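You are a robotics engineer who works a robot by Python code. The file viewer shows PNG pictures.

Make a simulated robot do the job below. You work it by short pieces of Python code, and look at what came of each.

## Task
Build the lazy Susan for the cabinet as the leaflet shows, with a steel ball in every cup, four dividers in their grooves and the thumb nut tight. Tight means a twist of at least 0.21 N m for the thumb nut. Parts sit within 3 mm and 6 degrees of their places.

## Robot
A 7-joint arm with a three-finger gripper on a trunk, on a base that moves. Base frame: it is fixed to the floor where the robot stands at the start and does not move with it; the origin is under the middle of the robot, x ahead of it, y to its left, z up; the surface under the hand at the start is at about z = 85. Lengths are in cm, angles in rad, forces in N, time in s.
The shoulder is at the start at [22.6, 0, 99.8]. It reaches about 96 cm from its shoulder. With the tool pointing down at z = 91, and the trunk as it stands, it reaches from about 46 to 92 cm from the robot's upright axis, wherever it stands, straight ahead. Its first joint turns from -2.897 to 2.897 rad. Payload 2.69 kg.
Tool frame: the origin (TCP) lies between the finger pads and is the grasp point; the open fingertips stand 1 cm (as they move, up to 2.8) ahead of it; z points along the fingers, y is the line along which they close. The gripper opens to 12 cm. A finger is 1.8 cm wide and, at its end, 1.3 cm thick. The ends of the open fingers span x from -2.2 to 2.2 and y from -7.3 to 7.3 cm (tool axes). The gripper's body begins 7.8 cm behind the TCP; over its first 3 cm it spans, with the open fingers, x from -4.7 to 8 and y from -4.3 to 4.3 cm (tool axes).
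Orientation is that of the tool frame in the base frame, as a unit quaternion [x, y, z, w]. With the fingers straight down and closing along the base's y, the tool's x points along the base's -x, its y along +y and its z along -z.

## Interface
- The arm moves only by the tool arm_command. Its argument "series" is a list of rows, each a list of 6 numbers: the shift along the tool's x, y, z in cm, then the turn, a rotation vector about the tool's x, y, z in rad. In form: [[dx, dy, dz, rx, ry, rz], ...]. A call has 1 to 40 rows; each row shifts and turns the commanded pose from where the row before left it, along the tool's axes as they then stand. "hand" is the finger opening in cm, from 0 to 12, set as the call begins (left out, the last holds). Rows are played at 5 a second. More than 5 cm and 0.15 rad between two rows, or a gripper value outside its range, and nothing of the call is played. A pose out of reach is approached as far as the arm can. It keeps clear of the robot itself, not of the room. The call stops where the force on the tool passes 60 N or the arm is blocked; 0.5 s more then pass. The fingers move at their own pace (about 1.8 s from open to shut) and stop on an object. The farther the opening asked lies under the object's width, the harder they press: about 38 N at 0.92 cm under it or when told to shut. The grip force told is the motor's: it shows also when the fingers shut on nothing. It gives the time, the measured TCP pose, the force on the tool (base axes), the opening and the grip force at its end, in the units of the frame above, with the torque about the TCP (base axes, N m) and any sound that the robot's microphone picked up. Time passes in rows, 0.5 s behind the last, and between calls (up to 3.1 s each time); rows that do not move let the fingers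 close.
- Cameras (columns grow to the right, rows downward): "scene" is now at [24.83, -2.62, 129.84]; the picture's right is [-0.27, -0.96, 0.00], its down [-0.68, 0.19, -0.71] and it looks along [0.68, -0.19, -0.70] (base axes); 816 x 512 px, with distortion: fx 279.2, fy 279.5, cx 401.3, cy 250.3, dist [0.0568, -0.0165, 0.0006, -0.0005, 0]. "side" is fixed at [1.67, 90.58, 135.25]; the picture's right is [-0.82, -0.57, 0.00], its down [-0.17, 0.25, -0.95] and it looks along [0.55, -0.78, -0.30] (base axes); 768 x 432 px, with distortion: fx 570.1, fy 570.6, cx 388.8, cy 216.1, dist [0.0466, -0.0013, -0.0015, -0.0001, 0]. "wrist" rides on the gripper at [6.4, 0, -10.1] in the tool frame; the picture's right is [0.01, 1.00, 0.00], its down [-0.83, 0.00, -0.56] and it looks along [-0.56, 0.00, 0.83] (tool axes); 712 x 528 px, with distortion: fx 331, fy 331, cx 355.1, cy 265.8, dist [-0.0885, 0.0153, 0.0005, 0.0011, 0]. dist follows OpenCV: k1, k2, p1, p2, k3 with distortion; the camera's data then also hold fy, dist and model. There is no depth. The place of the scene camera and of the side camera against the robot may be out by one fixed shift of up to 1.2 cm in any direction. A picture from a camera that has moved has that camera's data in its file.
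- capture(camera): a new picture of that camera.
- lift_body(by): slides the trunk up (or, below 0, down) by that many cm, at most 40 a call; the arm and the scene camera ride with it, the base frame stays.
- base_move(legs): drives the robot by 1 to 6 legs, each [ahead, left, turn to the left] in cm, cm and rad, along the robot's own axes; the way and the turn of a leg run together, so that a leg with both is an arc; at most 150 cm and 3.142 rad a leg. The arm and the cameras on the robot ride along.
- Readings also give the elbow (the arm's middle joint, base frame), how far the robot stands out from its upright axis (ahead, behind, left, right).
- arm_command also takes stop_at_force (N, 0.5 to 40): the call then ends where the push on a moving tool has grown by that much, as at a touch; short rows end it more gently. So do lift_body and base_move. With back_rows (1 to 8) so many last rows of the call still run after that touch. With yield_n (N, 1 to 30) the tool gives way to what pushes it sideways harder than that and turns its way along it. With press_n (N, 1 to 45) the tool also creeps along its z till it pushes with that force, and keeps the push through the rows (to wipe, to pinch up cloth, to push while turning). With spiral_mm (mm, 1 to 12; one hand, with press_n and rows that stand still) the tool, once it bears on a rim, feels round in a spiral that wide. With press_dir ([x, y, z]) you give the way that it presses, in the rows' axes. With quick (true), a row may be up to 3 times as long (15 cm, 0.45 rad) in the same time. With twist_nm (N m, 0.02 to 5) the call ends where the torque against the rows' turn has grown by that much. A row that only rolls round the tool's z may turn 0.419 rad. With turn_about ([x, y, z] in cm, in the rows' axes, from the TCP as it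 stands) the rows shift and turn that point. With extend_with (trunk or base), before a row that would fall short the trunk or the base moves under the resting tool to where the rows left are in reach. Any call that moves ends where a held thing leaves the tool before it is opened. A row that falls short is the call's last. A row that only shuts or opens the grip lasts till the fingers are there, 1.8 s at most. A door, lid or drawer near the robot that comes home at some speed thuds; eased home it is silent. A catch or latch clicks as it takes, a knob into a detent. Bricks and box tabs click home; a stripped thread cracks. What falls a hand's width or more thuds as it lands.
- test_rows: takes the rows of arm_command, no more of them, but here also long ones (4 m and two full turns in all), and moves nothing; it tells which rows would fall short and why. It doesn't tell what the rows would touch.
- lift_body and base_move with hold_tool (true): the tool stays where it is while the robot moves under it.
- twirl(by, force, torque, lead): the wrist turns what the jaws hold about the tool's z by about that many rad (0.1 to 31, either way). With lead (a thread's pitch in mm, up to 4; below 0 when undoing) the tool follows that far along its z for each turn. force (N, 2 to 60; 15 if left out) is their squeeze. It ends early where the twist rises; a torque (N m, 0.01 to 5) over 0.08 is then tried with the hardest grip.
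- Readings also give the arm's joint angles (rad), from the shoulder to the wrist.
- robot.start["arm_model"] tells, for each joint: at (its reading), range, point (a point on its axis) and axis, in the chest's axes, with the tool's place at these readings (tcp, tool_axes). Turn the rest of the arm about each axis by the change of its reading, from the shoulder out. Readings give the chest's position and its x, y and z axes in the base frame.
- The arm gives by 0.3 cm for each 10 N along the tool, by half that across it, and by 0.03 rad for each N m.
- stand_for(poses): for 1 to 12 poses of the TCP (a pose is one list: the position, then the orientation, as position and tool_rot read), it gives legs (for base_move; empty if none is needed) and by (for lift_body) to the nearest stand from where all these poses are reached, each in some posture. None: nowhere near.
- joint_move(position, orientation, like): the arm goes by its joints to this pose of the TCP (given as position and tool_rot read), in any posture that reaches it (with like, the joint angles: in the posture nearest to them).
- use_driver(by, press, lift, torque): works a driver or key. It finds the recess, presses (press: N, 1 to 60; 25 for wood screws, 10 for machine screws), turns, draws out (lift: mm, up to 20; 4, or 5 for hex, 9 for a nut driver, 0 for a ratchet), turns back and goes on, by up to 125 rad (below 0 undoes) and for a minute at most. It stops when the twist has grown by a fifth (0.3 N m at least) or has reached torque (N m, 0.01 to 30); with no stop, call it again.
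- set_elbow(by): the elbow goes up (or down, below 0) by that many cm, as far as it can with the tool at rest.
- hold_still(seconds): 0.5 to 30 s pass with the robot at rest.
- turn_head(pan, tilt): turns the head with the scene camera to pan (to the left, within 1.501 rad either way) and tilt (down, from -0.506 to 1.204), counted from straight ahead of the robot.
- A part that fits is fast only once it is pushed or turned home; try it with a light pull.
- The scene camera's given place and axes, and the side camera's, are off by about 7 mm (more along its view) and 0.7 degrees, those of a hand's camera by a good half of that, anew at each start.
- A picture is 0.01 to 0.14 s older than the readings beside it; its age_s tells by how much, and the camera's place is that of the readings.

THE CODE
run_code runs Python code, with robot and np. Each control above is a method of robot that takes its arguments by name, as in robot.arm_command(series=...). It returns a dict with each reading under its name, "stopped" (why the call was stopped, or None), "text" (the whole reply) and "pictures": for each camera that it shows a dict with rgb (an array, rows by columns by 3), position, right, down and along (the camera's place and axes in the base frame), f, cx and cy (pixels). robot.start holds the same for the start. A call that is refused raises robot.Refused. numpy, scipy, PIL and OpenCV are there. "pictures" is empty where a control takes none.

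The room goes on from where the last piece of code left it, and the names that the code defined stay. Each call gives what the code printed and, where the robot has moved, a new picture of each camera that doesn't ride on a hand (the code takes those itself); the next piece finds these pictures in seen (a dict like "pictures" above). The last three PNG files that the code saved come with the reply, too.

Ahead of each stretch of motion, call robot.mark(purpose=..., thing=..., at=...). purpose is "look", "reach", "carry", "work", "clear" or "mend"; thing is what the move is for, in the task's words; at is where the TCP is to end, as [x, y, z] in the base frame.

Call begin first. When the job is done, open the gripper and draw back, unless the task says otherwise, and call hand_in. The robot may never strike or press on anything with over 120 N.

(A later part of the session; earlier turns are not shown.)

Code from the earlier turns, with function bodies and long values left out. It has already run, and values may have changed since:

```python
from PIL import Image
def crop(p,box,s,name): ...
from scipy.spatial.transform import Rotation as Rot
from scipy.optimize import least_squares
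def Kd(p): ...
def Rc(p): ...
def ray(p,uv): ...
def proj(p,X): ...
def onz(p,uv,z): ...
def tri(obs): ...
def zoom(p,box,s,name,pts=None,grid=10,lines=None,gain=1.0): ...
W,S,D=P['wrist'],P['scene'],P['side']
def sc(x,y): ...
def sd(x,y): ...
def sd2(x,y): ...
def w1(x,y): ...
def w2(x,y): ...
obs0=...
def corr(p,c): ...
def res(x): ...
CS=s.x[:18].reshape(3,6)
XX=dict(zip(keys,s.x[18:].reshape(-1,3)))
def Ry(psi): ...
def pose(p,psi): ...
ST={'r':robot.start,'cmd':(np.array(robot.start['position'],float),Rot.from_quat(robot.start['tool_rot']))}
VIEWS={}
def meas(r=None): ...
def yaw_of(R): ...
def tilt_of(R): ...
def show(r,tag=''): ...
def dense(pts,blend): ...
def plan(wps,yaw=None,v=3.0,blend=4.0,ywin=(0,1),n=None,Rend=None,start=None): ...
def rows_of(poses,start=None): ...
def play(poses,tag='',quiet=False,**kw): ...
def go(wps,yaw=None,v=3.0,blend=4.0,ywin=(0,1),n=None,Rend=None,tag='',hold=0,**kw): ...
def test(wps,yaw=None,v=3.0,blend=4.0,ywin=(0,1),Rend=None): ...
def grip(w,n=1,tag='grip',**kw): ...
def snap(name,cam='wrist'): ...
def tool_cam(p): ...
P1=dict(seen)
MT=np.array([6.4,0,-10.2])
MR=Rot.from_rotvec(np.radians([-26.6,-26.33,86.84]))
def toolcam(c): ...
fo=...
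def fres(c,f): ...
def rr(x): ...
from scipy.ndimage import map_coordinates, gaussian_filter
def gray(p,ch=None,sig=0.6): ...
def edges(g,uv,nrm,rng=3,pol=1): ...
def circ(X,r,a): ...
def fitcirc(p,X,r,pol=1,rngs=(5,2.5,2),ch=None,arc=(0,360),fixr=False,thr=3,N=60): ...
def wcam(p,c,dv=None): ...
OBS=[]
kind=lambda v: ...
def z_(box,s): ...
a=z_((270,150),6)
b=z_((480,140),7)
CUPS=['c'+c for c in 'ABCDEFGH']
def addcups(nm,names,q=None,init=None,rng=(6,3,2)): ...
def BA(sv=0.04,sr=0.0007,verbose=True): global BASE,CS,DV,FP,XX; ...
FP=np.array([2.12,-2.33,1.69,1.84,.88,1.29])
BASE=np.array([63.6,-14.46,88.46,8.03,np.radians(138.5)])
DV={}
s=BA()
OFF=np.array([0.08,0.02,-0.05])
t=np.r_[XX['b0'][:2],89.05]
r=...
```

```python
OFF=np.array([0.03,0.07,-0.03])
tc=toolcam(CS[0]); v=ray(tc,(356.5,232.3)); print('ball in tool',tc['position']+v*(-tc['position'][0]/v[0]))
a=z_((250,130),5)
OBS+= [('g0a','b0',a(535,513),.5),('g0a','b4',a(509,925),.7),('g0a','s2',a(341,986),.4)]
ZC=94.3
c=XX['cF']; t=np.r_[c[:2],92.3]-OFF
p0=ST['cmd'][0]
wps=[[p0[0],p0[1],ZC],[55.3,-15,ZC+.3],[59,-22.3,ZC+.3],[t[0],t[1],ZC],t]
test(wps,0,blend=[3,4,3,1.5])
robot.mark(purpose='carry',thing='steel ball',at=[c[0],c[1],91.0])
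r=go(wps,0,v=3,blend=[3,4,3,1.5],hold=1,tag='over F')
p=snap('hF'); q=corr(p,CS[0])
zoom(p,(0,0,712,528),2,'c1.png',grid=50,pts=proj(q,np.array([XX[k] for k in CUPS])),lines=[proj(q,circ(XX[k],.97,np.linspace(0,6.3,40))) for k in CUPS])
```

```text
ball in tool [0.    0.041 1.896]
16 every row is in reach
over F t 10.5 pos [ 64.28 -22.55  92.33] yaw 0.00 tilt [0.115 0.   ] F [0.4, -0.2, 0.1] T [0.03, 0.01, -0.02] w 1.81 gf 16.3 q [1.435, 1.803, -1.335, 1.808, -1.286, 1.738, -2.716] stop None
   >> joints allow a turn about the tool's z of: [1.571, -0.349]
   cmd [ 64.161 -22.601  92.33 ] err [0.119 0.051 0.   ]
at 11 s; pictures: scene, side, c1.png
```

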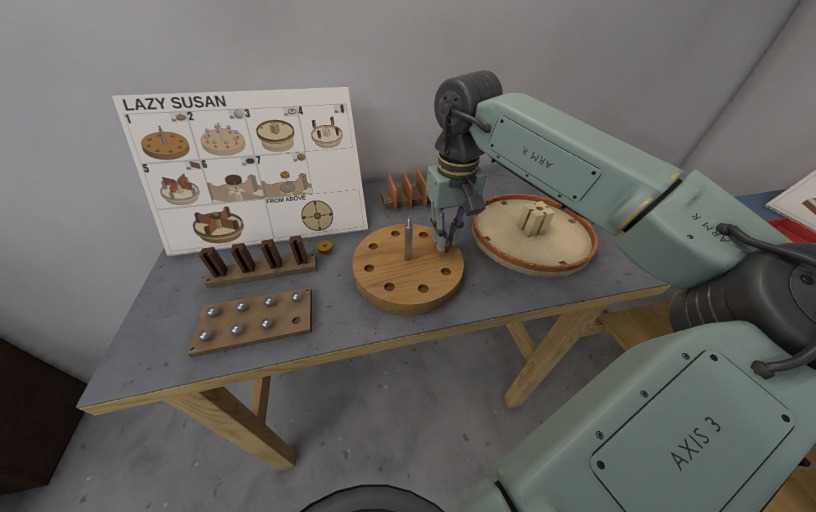

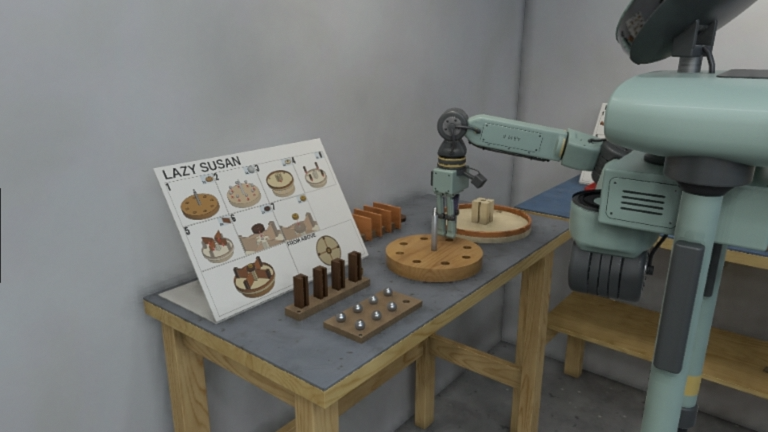

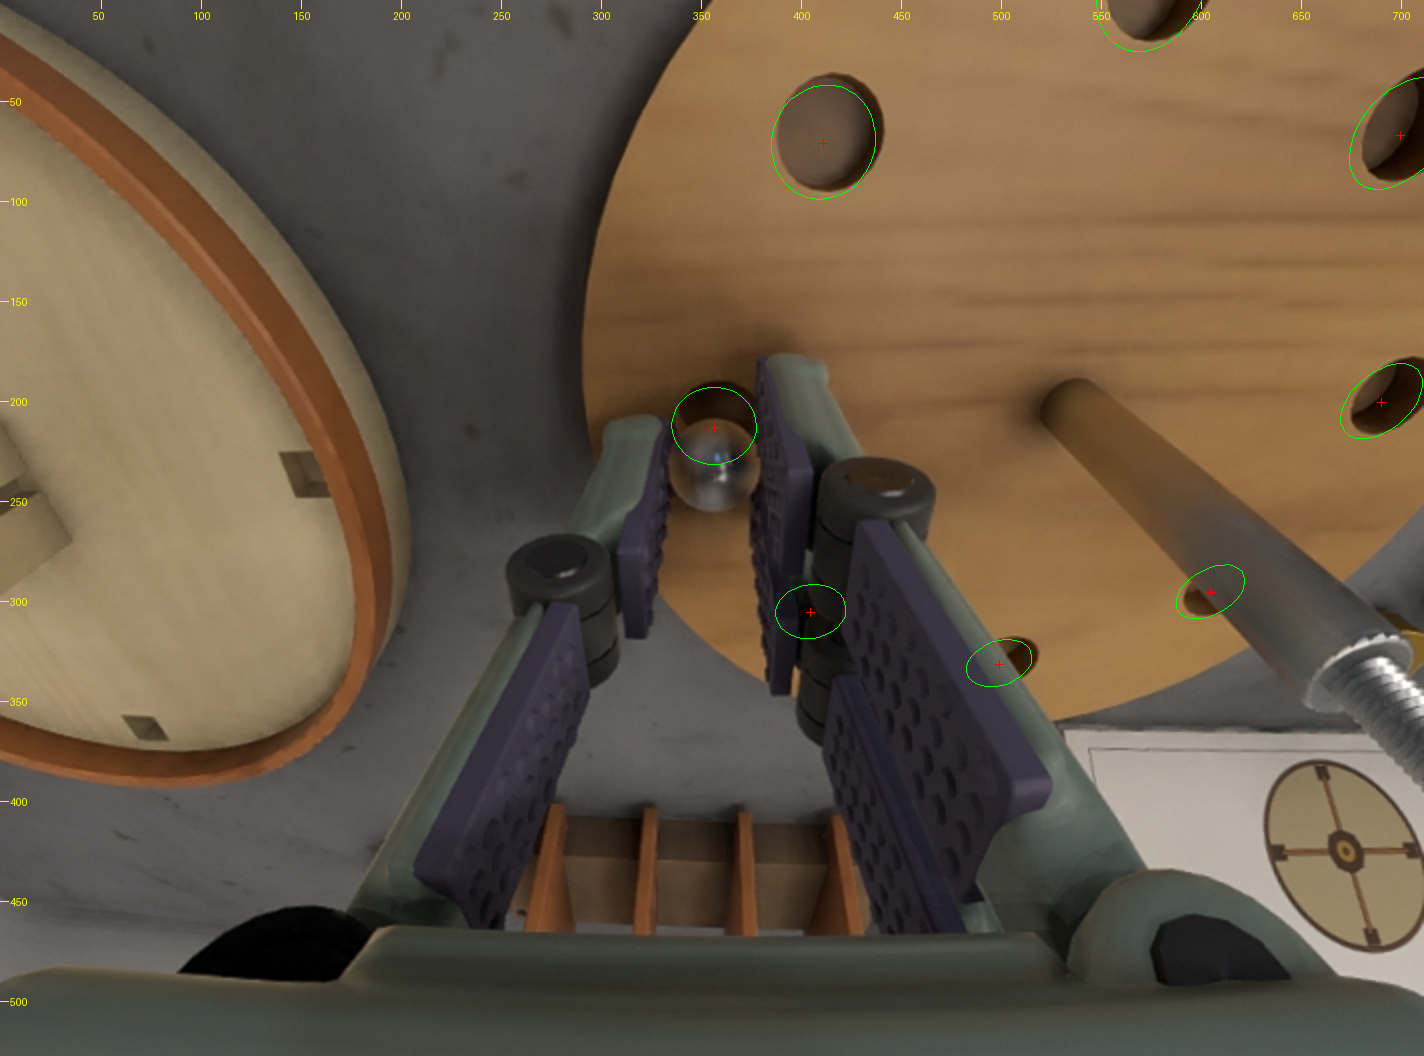

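```python
P2=dict(seen); VIEWS['S2']=P2['scene']
def addcups(nm,names,q=None,init=None,rng=(6,3,2),minq=0.7,sg=0.15,arcs={}):
    q=q or wcam(VIEWS[nm],CS[kind(nm)],DV.get(nm))
    for k in names:
        X=XX[k].copy()
        if init and k in init: X=onz(q,init[k],X[2])
        o=fitcirc(q,X,0.975,rngs=rng,arc=arcs.get(k,(0,360)))
        if o is None: print(nm,k,'none'); continue
        print(nm,k,o[0],o[0]-XX[k],'r %.3f q %.2f'%o[1:3])
        if o[2]>minq and abs(o[1]-0.975)<0.04: OBS.append((nm,k,proj(q,o[0]),sg if o[2]>0.9 else 2*sg))
addcups('hF',['cG','cH','cA','cB','cF'],rng=(9,4,2),minq=0.45,arcs={'cF':(130,235)})
s=BA()
for k in CUPS+['b0','b1','s1','tip']: print(k,XX[k])
for v in ['w0','h0','g0a','hF']:
    q=wcam(VIEWS[v],CS[0],DV[v]); tc=toolcam(CS[0]); Rt=Rc(q)@Rc(tc).T; tt=q['position']-Rt@tc['position']
    print(v,'tcp est',tt,'-read',tt-VIEWS[v]['tool'][0],'-cmd',tt-VIEWS[v]['cmd'][0], np.degrees((Rot.from_matrix(Rt)*VIEWS[v]['cmd'][1].inv()).as_rotvec()))
```

```text
hF cG [ 58.22  -20.421  88.609] [-0.163  0.115  0.   ] r 0.994 q 1.00
hF cH [ 55.478 -14.865  88.609] [-0.208  0.153  0.   ] r 1.007 q 0.35
hF cA [57.498 -9.011 88.609] [-0.183  0.199  0.   ] r 0.986 q 0.52
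hF cB [63.048 -6.296 88.609] [-0.152  0.218  0.   ] r 0.983 q 0.72
hF cF [ 64.073 -22.419  88.609] [-0.117  0.112  0.   ] r 0.993 q 1.00
cost 31.06726811302784 n 248
CS [[ 0.044  0.024 -0.055]
 [-0.571 -0.526  1.7  ]
 [-0.502  0.231  0.068]] [[ 0.233 -0.487  0.044]
 [ 0.241  0.148 -0.249]
 [ 0.037 -0.075 -0.182]]
FP [ 2.24  -2.295  1.701  1.864  0.882  1.293] cam in tool [  6.411   0.043 -10.26 ]
BASE [ 63.533 -14.441  88.718   7.996] 138.4276612025965
g0a [ 0.053 -0.013  0.013] [0.001 0.    0.003]
h0 [-0.074  0.086  0.005] [0.015 0.007 0.025]
hF [ 0.011 -0.    -0.038] [ 0.001 -0.004 -0.033]
w0 [-0.004 -0.058  0.017] [-0.029  0.002 -0.003]
cA [57.55  -9.135 88.718]
cB [63.055 -6.459 88.718]
cC [68.839 -8.458 88.718]
cD [ 71.515 -13.963  88.718]
cE [ 69.515 -19.747  88.718]
cF [ 64.011 -22.423  88.718]
cG [ 58.227 -20.423  88.718]
cH [ 55.551 -14.919  88.718]
b0 [56.529  7.498 87.213]
b1 [56.762 11.981 87.213]
s1 [55.732 22.788 86.631]
tip [ 63.532 -14.441  98.671]
w0 tcp est [ 55.726  13.479 110.674] -read [-0.004  0.009  0.054] -cmd [-0.004  0.009  0.054] [ 0.005 -0.057  0.002]
h0 tcp est [56.586  7.588 95.982] -read [-0.054 -0.022  0.052] -cmd [ 0.036  0.028 -0.018] [-0.025 -0.047  0.015]
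g0a tcp est [56.543  7.469 89.07 ] -read [ 0.023 -0.101 -0.03 ] -cmd [ 0.001  0.021 -0.03 ] [-0.039 -0.059 -0.005]
hF tcp est [ 64.249 -22.571  92.275] -read [-0.031 -0.021 -0.055] -cmd [ 0.088  0.03  -0.055] [-0.043  0.065  0.031]
at 11 s; pictures: none, as the robot has not moved
```

```python
OFF=np.array([0.08,0.03,-0.05])
t=np.r_[XX['cF'][:2]-[0,0.04],91.1]-OFF
r=go([t+[0,0,0.7],t],0,v=0.6,blend=0.4,stop_at_force=4,tag='set F')
snap('pF')
robot.mark(purpose='clear',thing='steel ball',at=t.tolist())
r=grip(3.1,n=1); snap('pF2')
a=zoom(VIEWS['pF'],(280,160,440,320),4,None,gain=1.4); b=zoom(VIEWS['pF2'],(280,160,440,320),4,None,gain=1.4)
def side_by(ims,name):
    im=Image.new('RGB',(sum(i.width for i in ims),max(i.height for i in ims))); x=0
    for i in ims: im.paste(i,(x,0)); x+=i.width
    im.save(name)
side_by([a,b],'c1.png')
zoom(P2['scene'],(465,185,605,285),9,'c2.png')
```

```text
set F t 11.7 pos [ 64.17 -22.48  91.26] yaw 0.00 tilt [0.115 0.   ] F [0.5, -0.2, 0.3] T [-0.02, 0.03, -0.04] w 1.81 gf 16.4 q [1.443, 1.789, -1.347, 1.831, -1.299, 1.723, -2.709] stop None
   >> joints allow a turn about the tool's z of: [1.745, -0.349]
   cmd [ 63.931 -22.493  91.15 ] err [0.239 0.013 0.11 ]
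grip t 12.5 pos [ 64.05 -22.48  91.12] yaw 0.00 tilt [0.115 0.   ] F [0.1, 0.5, -0.1] T [0.0, -0.02, 0.02] w 3.08 gf 0.1 q [1.443, 1.787, -1.347, 1.833, -1.3, 1.723, -2.707] stop None
   >> mean force: [0.0, -0.01, 0.15]
   >> joints allow a turn about the tool's z of: [1.745, -0.349]
   cmd [ 63.931 -22.493  91.15 ] err [ 0.119  0.013 -0.03 ]
at 13 s; pictures: scene, side, c1.png, c2.png
```

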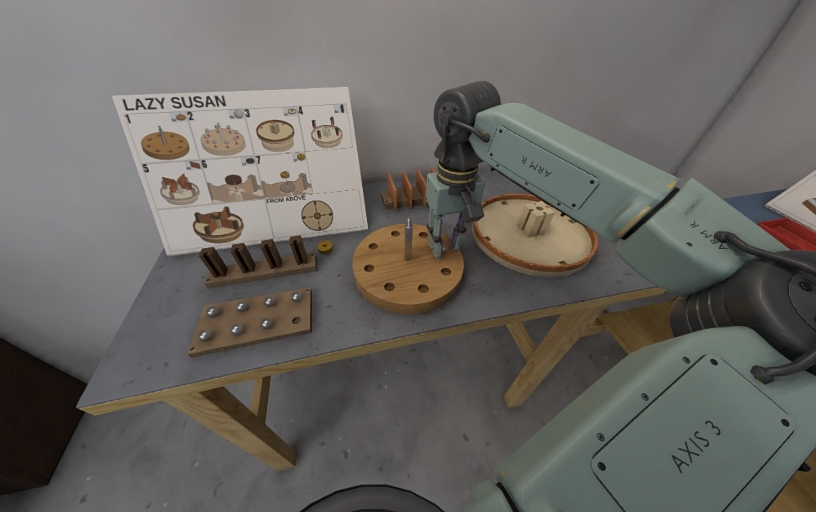

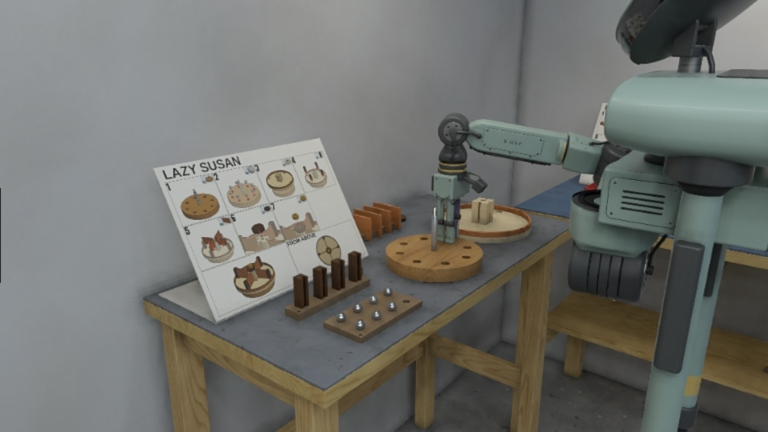

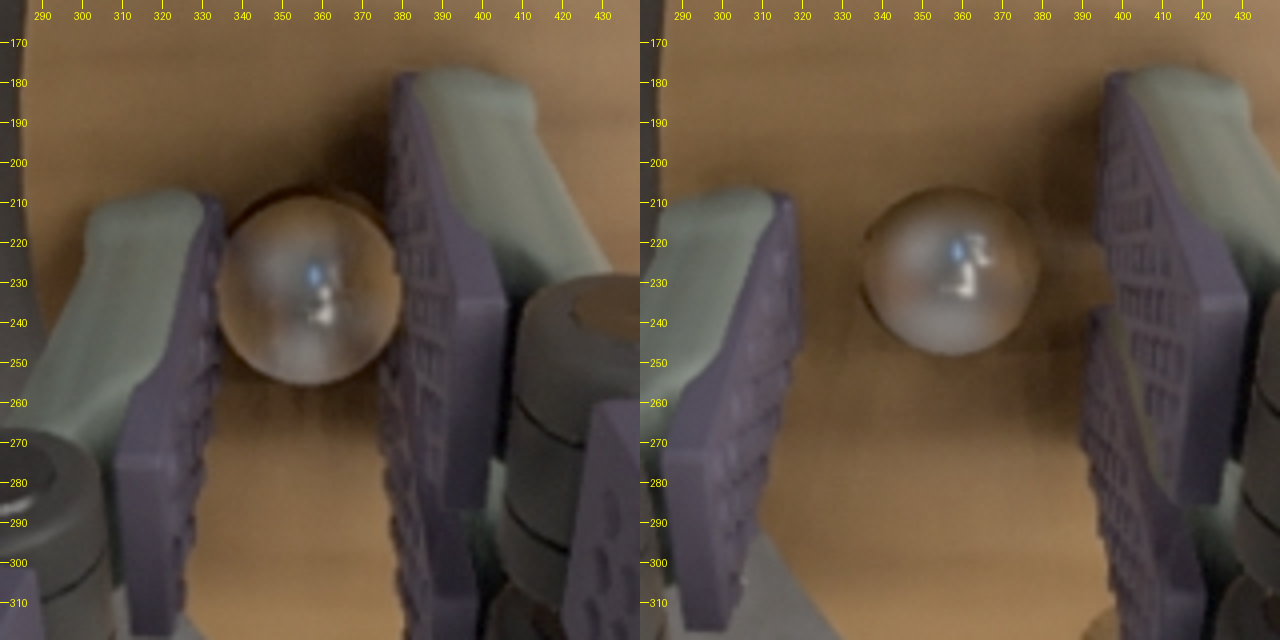

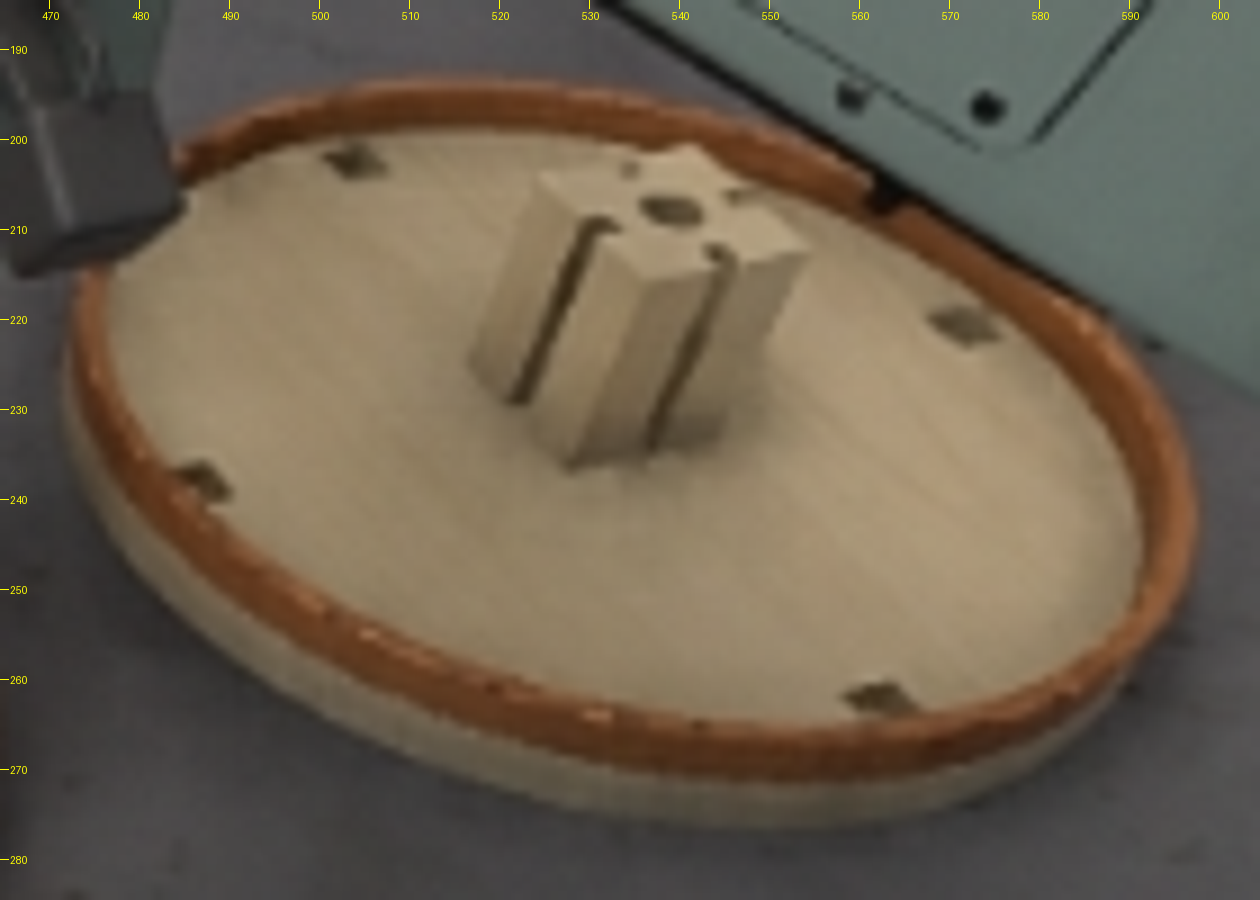

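```python
OFF=np.array([0.06,0.03,-0.04]); ZC=94.3
SP=lambda:XX['tip'][:2]
VIA={'cF':[[55.3,-15],[59,-22.3]],'cG':[[55.0,-13.5]],'cH':[],'cA':[],'cB':[],'cC':[],'cD':[[70.3,-8.5]],'cE':[[70,-8],[72,-14.5]]}
def clearance(poses):
    Pp=np.array([p for p,_ in poses]); return np.linalg.norm(Pp[:,:2]-SP(),axis=1).min()
def fetch(b,frm):
    t=np.r_[XX[b][:2],89.0]-OFF; p0=ST['cmd'][0]
    wps=[[p0[0],p0[1],ZC]]+[[x,y,ZC] for x,y in VIA[frm][::-1]]+[[t[0],t[1],ZC-0.5],t]
    bl=[2]+[3.5]*len(VIA[frm])+[2.5]
    poses,y1=plan(wps,0,3.0,bl,(0.15,0.75)); print('spindle clear',clearance(poses)); assert clearance(poses)>6.3
    tr=robot.test_rows(series=rows_of(poses))['text']; assert 'every row' in tr,tr
    robot.mark(purpose='reach',thing='steel ball',at=(t+OFF).tolist())
    r=go(wps,0,3.0,bl,(0.15,0.75),hold=1,tag='to '+b); assert not r['stopped']
    snap('a'+b)
    r=grip(1.25,n=1); snap('g'+b); assert 1.65<r['grip_width']<1.95 and r['grip_force']>8
def put(c,yaw=0):
    t=np.r_[XX[c][:2]-Ry(yaw).apply([0,0.04,0])[:2],91.1]-OFF; p0=ST['cmd'][0]
    wps=[[p0[0],p0[1],ZC]]+[[x,y,ZC] for x,y in VIA[c]]+[[t[0],t[1],ZC],t+[0,0,0.9]]
    bl=[3]+[3.5]*len(VIA[c])+[1.5]
    poses,y1=plan(wps,yaw,3.0,bl,(0.15,0.85)); print('spindle clear',clearance(poses)); assert clearance(poses)>6.3
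    poses+=[(t+[0,0,d],Ry(yaw)) for d in (0.55,0.25,0.08,0,0)]
    tr=robot.test_rows(series=rows_of(poses))['text']; assert 'every row' in tr,tr
    robot.mark(purpose='carry',thing='steel ball',at=(t+OFF).tolist())
    r=play(poses,'to '+c); ST['yaw']=y1; assert not r['stopped']
    snap('p'+c); assert np.linalg.norm(r['wrist_force'])<6 and r['grip_force']>8
    robot.mark(purpose='clear',thing='steel ball',at=(t+OFF).tolist())
    r=grip(3.1,n=1); snap('r'+c)
def strip(names,name='c1.png'):
    side_by([zoom(VIEWS[n],(290,165,430,305),3,None,gain=1.4,grid=0) for n in names],name)
fetch('b4','cF'); put('cE'); strip(['ab4','gb4','pcE','rcE'])
p=VIEWS['rcE']; q=corr(p,CS[0]); zoom(p,(0,0,712,528),2,'c2.png',grid=50,lines=[proj(q,circ(XX[k],.97,np.linspace(0,6.3,40))) for k in CUPS])
```

```text
spindle clear 7.590044846150256
to b4 t 16.3 pos [61.13  7.25 89.04] yaw 0.00 tilt [0.115 0.   ] F [0.4, -0.6, 0.7] T [0.01, 0.01, -0.04] w 3.08 gf 0.1 q [0.93, 1.859, -1.367, 2.126, -1.22, 1.587, -1.913] stop None
   >> joints allow a turn about the tool's z of: [5.061, -1.047]
   cmd [60.988  7.221 89.04 ] err [0.142 0.029 0.   ]
grip t 17.5 pos [61.13  7.25 89.03] yaw 0.00 tilt [0.115 0.   ] F [0.2, -0.7, 0.7] T [0.0, 0.03, 0.01] w 1.78 gf 15.6 q [0.93, 1.859, -1.367, 2.126, -1.22, 1.587, -1.913] stop None
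   >> mean force: [-0.15, -0.19, 0.09]
   >> joints allow a turn about the tool's z of: [5.061, -1.047]
   cmd [60.988  7.221 89.04 ] err [ 0.142  0.029 -0.01 ]
spindle clear 7.728920662232646
to cE t 21.5 pos [ 69.6  -19.75  91.16] yaw 0.00 tilt [0.115 0.   ] F [-0.5, 0.6, -1.3] T [-0.03, 0.01, -0.01] w 1.78 gf 15.4 q [1.264, 1.758, -1.356, 1.691, -1.358, 1.756, -2.674] stop None
   >> joints allow a turn about the tool's z of: [3.316, -0.349]
   cmd [ 69.455 -19.817  91.14 ] err [0.145 0.067 0.02 ]
grip t 22.3 pos [ 69.6  -19.76  91.19] yaw 0.00 tilt [0.115 0.   ] F [0.0, -0.1, -0.1] T [0.02, 0.03, 0.0] w 3.07 gf 0.0 q [1.264, 1.758, -1.356, 1.689, -1.358, 1.758, -2.674] stop None
   >> mean force: [-0.01, -0.42, 0.64]
   >> joints allow a turn about the tool's z of: [3.316, -0.349]
   cmd [ 69.455 -19.817  91.14 ] err [0.145 0.057 0.05 ]
at 22 s; pictures: scene, side, c1.png, c2.png
```

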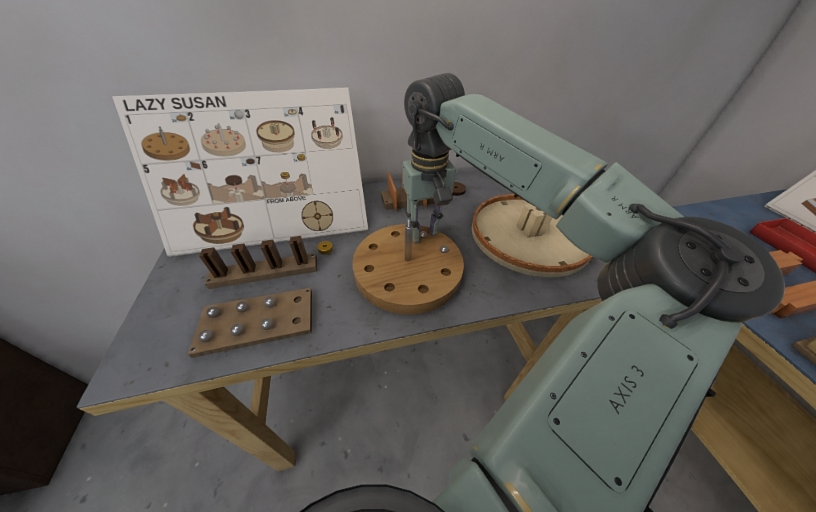

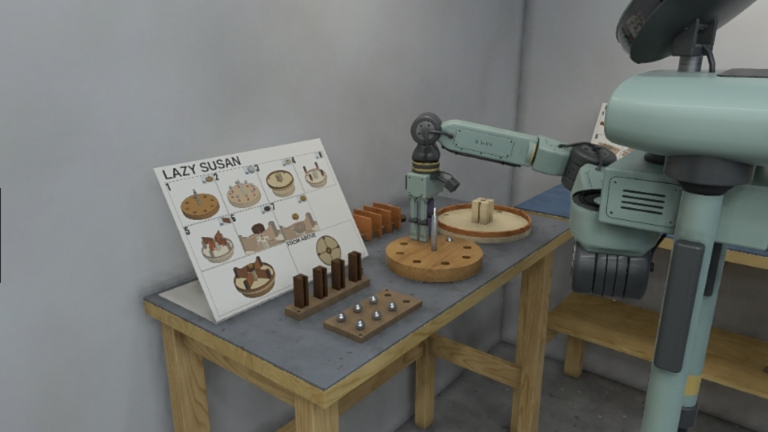

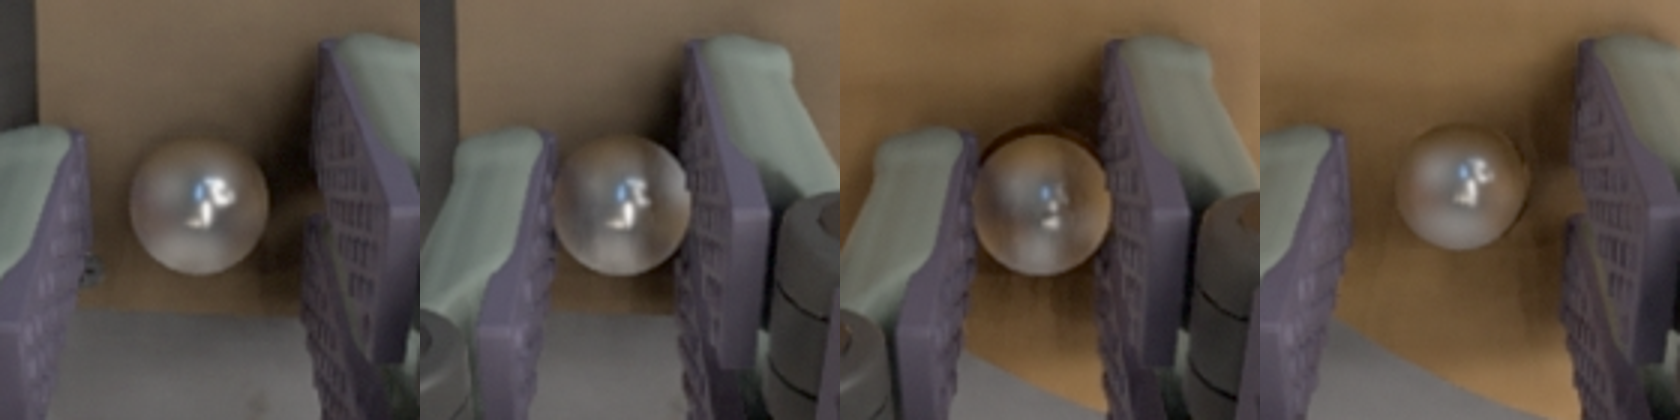

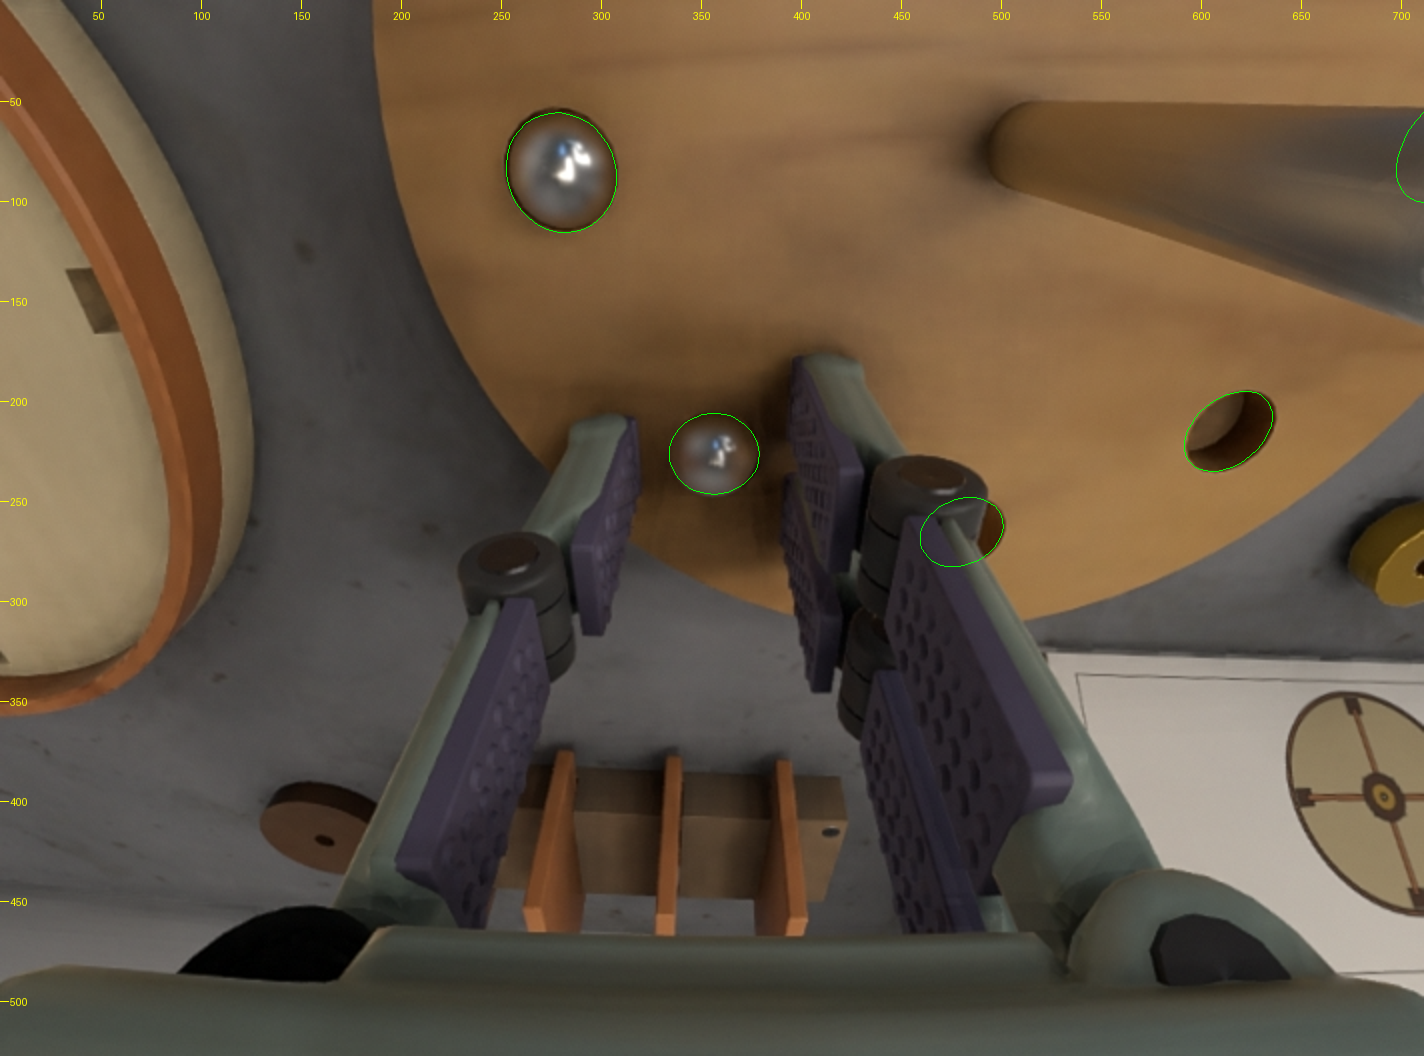

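```python
fetch('b5','cE'); put('cD',-50); strip(['ab5','gb5','pcD','rcD'])
p=VIEWS['rcD']; q=corr(p,CS[0]); zoom(p,(0,0,712,528),2,'c2.png',grid=50,lines=[proj(q,circ(XX[k],.97,np.linspace(0,6.3,40))) for k in CUPS])
```

```text
spindle clear 7.718371952748331
to b5 t 25.9 pos [61.26 11.82 88.93] yaw 0.00 tilt [0.115 0.   ] F [-0.2, 0.3, 1.4] T [0.03, -0.01, -0.01] w 3.07 gf 0.0 q [0.803, 1.876, -1.386, 2.082, -1.216, 1.576, -1.831] stop None
   >> joints allow a turn about the tool's z of: [4.887, -1.222]
   cmd [61.195 11.725 89.04 ] err [ 0.065  0.095 -0.11 ]
grip t 26.8 pos [61.26 11.82 88.92] yaw 0.00 tilt [0.115 0.   ] F [-0.3, 0.3, -0.7] T [-0.01, -0.02, 0.0] w 1.79 gf 15.3 q [0.803, 1.876, -1.386, 2.082, -1.216, 1.576, -1.831] stop None
   >> mean force: [0.21, 0.05, 0.56]
   >> joints allow a turn about the tool's z of: [4.887, -1.222]
   cmd [61.195 11.725 89.04 ] err [ 0.065  0.095 -0.12 ]
spindle clear 7.819664210836867
to cD t 30.7 pos [ 71.54 -13.83  91.05] yaw -50.16 tilt [0. 0.] F [-0.1, -0.3, -0.4] T [0.02, 0.04, -0.01] w 1.79 gf 15.7 q [1.164, 1.883, -1.461, 1.689, -1.248, 1.637, -1.714] stop None
   >> joints allow a turn about the tool's z of: [4.712, -1.222]
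   cmd [ 71.424 -14.018  91.14 ] err [ 0.116  0.188 -0.09 ]
grip t 31.5 pos [ 71.55 -13.81  91.08] yaw -50.16 tilt [0. 0.] F [1.2, 1.0, 0.0] T [-0.01, -0.02, -0.01] w 3.06 gf 0.0 q [1.162, 1.883, -1.461, 1.689, -1.248, 1.637, -1.714] stop None
   >> mean force: [0.14, 0.36, 0.22]
   >> joints allow a turn about the tool's z of: [4.712, -1.222]
   cmd [ 71.424 -14.018  91.14 ] err [ 0.126  0.208 -0.06 ]
at 32 s; pictures: scene, side, c1.png, c2.png
```

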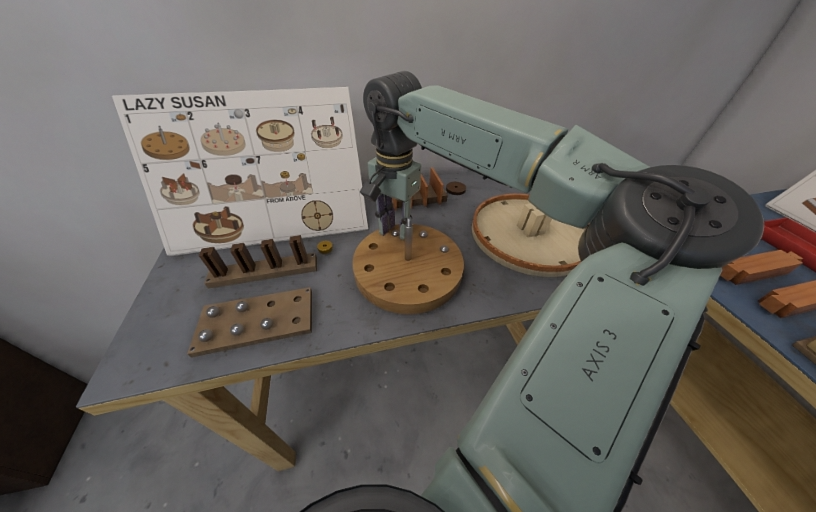

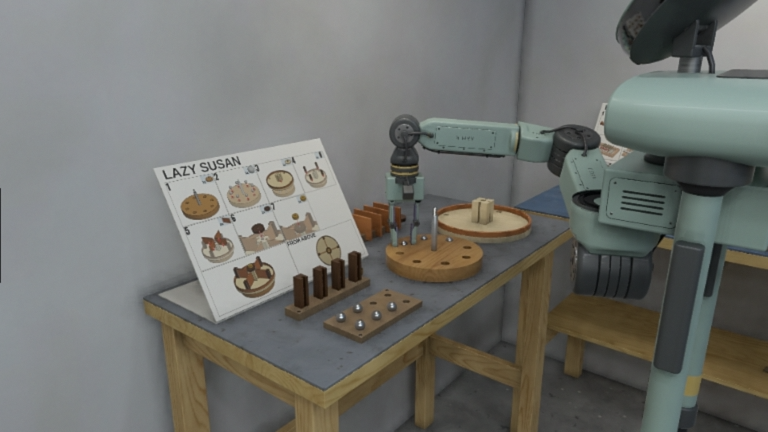

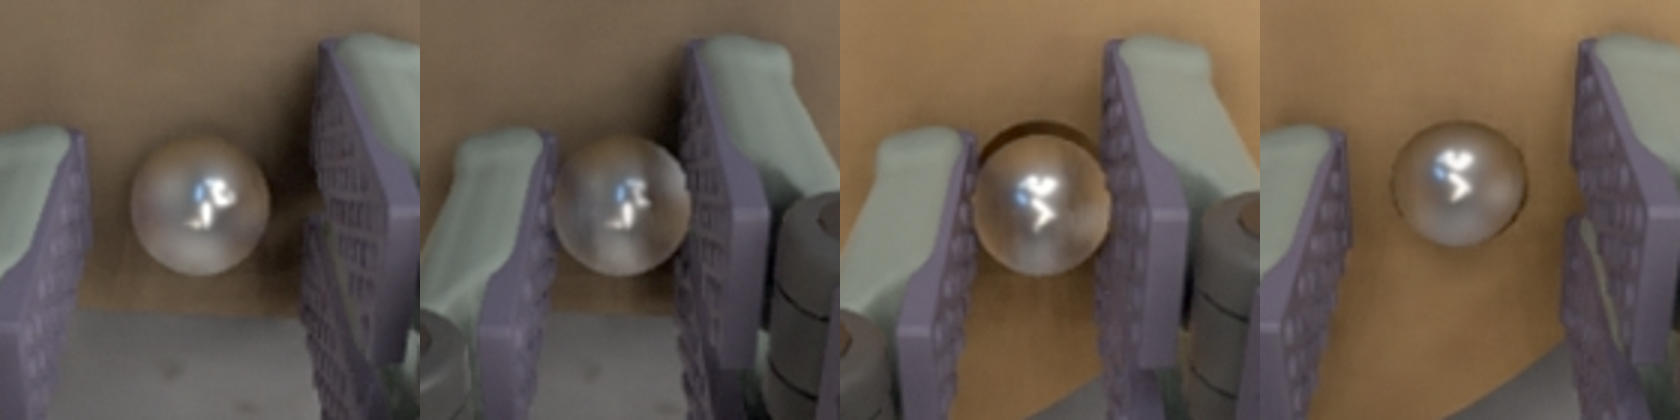

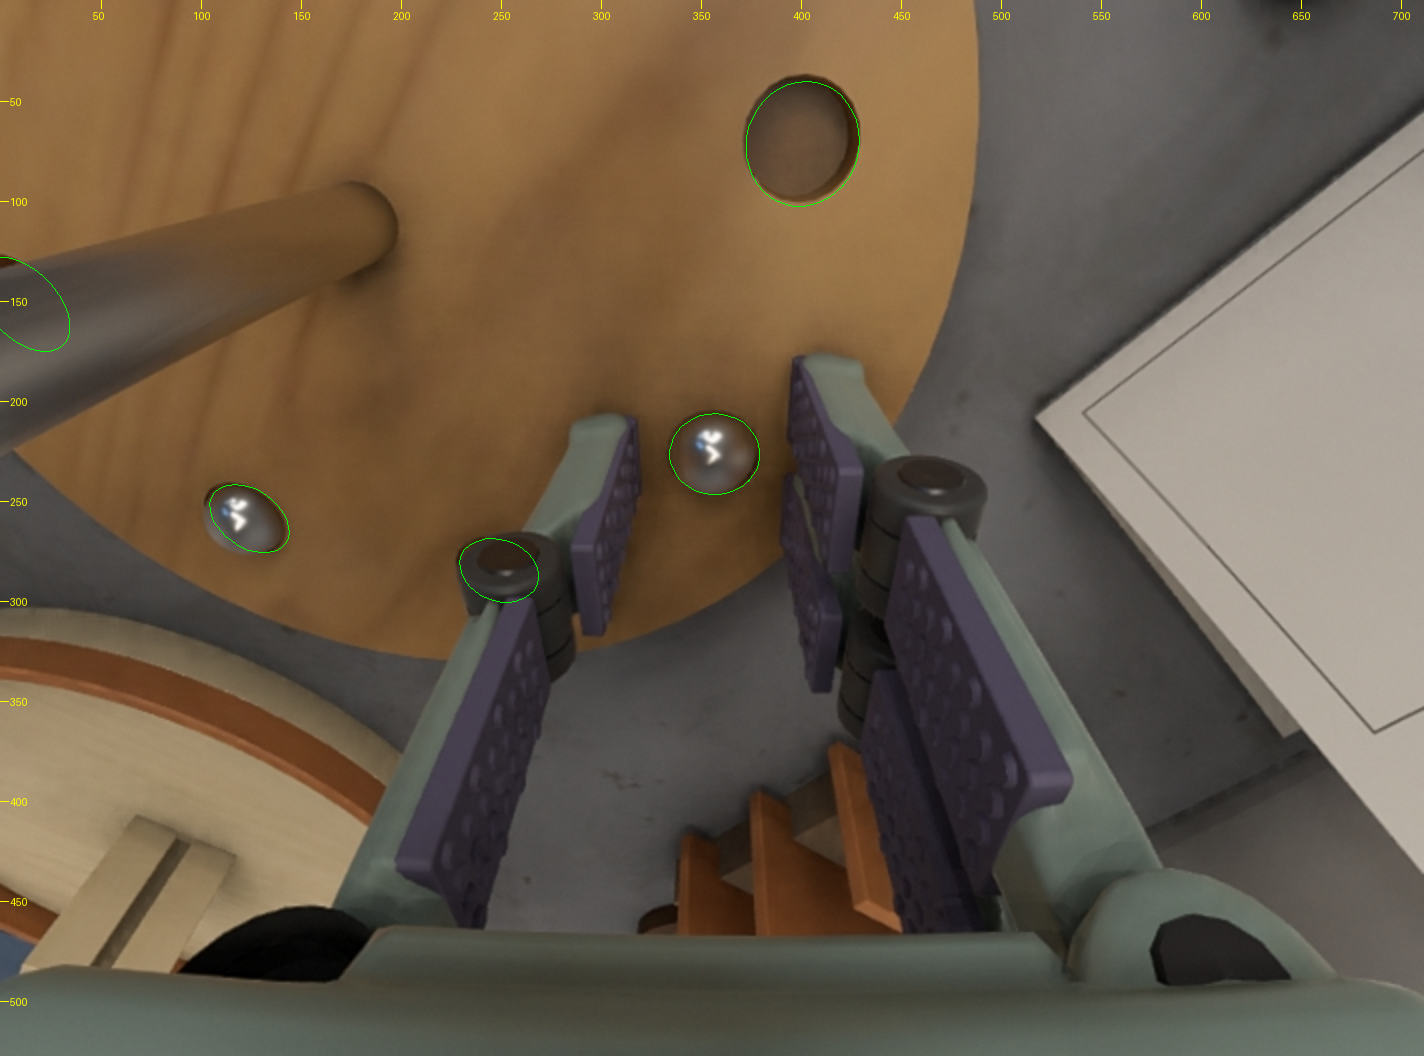

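```python
OFF=np.array([0.10,0.05,-0.04])
fetch('b6','cD'); put('cC',0); strip(['ab6','gb6','pcC','rcC'],'c1.png')
fetch('b1','cC'); put('cG',0); strip(['ab1','gb1','pcG','rcG'],'c2.png')
fetch('b2','cG'); put('cH',0); strip(['ab2','gb2','pcH','rcH'],'c3.png')
```

```text
spindle clear 7.839466932142536
to b6 t 34.8 pos [61.56 16.26 89.05] yaw 0.11 tilt [-0.     0.115] F [0.5, 0.0, 2.3] T [-0.04, 0.01, 0.0] w 3.06 gf 0.1 q [0.67, 1.892, -1.417, 2.025, -1.213, 1.56, -1.768] stop None
   >> joints allow a turn about the tool's z of: [4.887, -1.222]
   cmd [61.408 16.209 89.04 ] err [0.152 0.051 0.01 ]
grip t 35.6 pos [61.55 16.23 89.04] yaw 0.11 tilt [0.114 0.115] F [0.4, 0.3, 0.1] T [0.04, 0.0, -0.05] w 1.78 gf 15.0 q [0.672, 1.892, -1.415, 2.026, -1.215, 1.56, -1.768] stop None
   >> mean force: [0.02, 0.1, 0.65]
   >> joints allow a turn about the tool's z of: [4.887, -1.222]
   cmd [61.408 16.209 89.04 ] err [0.142 0.021 0.   ]
spindle clear 7.862985757420212
to cC t 39.3 pos [68.96 -8.52 91.15] yaw 0.11 tilt [0.114 0.115] F [-0.5, -0.3, -1.8] T [0.04, -0.03, -0.01] w 1.78 gf 15.6 q [1.129, 1.782, -1.346, 1.834, -1.302, 1.724, -2.395] stop None
   >> joints allow a turn about the tool's z of: [5.411, -0.524]
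   cmd [68.739 -8.548 91.14 ] err [0.221 0.028 0.01 ]
grip t 40.1 pos [68.95 -8.51 91.19] yaw 0.23 tilt [0.114 0.115] F [0.1, 1.0, 1.3] T [-0.01, 0.0, 0.03] w 3.06 gf 0.1 q [1.129, 1.782, -1.346, 1.834, -1.302, 1.724, -2.395] stop None
   >> mean force: [0.09, 0.6, 0.74]
   >> joints allow a turn about the tool's z of: [5.411, -0.524]
   cmd [68.739 -8.548 91.14 ] err [0.211 0.038 0.05 ]
spindle clear 7.862985757420212
to b1 t 43.0 pos [56.58 12.07 88.99] yaw 0.23 tilt [0.115 0.   ] F [0.7, 0.0, 0.4] T [0.02, 0.01, -0.01] w 3.06 gf 0.1 q [0.833, 1.848, -1.325, 2.222, -1.201, 1.59, -1.717] stop None
   >> joints allow a turn about the tool's z of: [4.712, -1.396]
   cmd [56.662 11.931 89.04 ] err [-0.082  0.139 -0.05 ]
grip t 43.8 pos [56.58 12.05 88.98] yaw 0.11 tilt [0.115 0.   ] F [-0.2, 0.7, 0.2] T [0.04, 0.02, -0.02] w 1.85 gf 17.3 q [0.833, 1.848, -1.325, 2.222, -1.201, 1.59, -1.717] stop None
   >> mean force: [-0.38, 0.02, 0.27]
   >> joints allow a turn about the tool's z of: [4.712, -1.396]
   cmd [56.662 11.931 89.04 ] err [-0.082  0.119 -0.06 ]
spindle clear 7.466869665043423
to cG t 47.9 pos [ 58.23 -20.48  91.08] yaw 0.11 tilt [0.115 0.   ] F [-0.7, -0.5, 0.1] T [0.01, 0.02, 0.0] w 1.85 gf 17.1 q [1.571, 1.754, -1.278, 2.04, -1.267, 1.742, -2.621] stop None
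   >> joints allow a turn about the tool's z of: [1.571, -0.349]
   cmd [ 58.127 -20.513  91.14 ] err [ 0.103  0.033 -0.06 ]
grip t 48.7 pos [ 58.21 -20.32  91.  ] yaw 0.11 tilt [0.115 0.   ] F [0.1, -0.7, 3.4] T [-0.08, 0.0, -0.01] w 3.11 gf 0.1 q [1.571, 1.756, -1.276, 2.042, -1.267, 1.742, -2.621] stop None
   >> mean force: [-0.28, 0.59, 1.59]
   >> joints allow a turn about the tool's z of: [1.571, -0.349]
   cmd [ 58.127 -20.513  91.14 ] err [ 0.083  0.193 -0.14 ]
spindle clear 7.409955904150557
to b2 t 52.5 pos [57.04 16.7  89.  ] yaw 0.11 tilt [0.115 0.   ] F [0.7, 0.2, 1.7] T [-0.02, -0.03, 0.02] w 3.11 gf 0.1 q [0.691, 1.876, -1.365, 2.159, -1.204, 1.564, -1.648] stop None
   >> joints allow a turn about the tool's z of: [4.712, -1.396]
   cmd [56.888 16.464 89.04 ] err [ 0.152  0.236 -0.04 ]
grip t 53.3 pos [57.   16.63 88.95] yaw 0.23 tilt [0. 0.] F [-0.7, -0.6, 2.0] T [-0.04, 0.01, -0.01] w 1.83 gf 17.7 q [0.693, 1.876, -1.367, 2.161, -1.204, 1.564, -1.648] stop None
   >> mean force: [0.13, -0.58, 2.59]
   >> joints allow a turn about the tool's z of: [4.712, -1.396]
   cmd [56.888 16.464 89.04 ] err [ 0.112  0.166 -0.09 ]
spindle clear 8.048697278833469
to cH t 57.4 pos [ 55.53 -15.02  91.03] yaw 0.11 tilt [-0.     0.115] F [0.2, 0.1, 0.0] T [0.03, 0.01, 0.03] w 1.83 gf 18.0 q [1.569, 1.777, -1.234, 2.194, -1.203, 1.714, -2.459] stop None
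   >> joints allow a turn about the tool's z of: [1.047, -0.524]
   cmd [ 55.451 -15.009  91.14 ] err [ 0.079 -0.011 -0.11 ]
grip t 58.2 pos [ 55.52 -15.05  91.14] yaw 0.11 tilt [-0.     0.115] F [-1.1, 0.7, 1.4] T [-0.02, 0.03, -0.02] w 3.08 gf 0.1 q [1.569, 1.777, -1.234, 2.194, -1.203, 1.714, -2.457] stop None
   >> mean force: [0.01, 0.74, 0.81]
   >> joints allow a turn about the tool's z of: [1.047, -0.524]
   cmd [ 55.451 -15.009  91.14 ] err [ 0.069 -0.041  0.   ]
at 58 s; pictures: scene, side, c1.png, c2.png, c3.png
```

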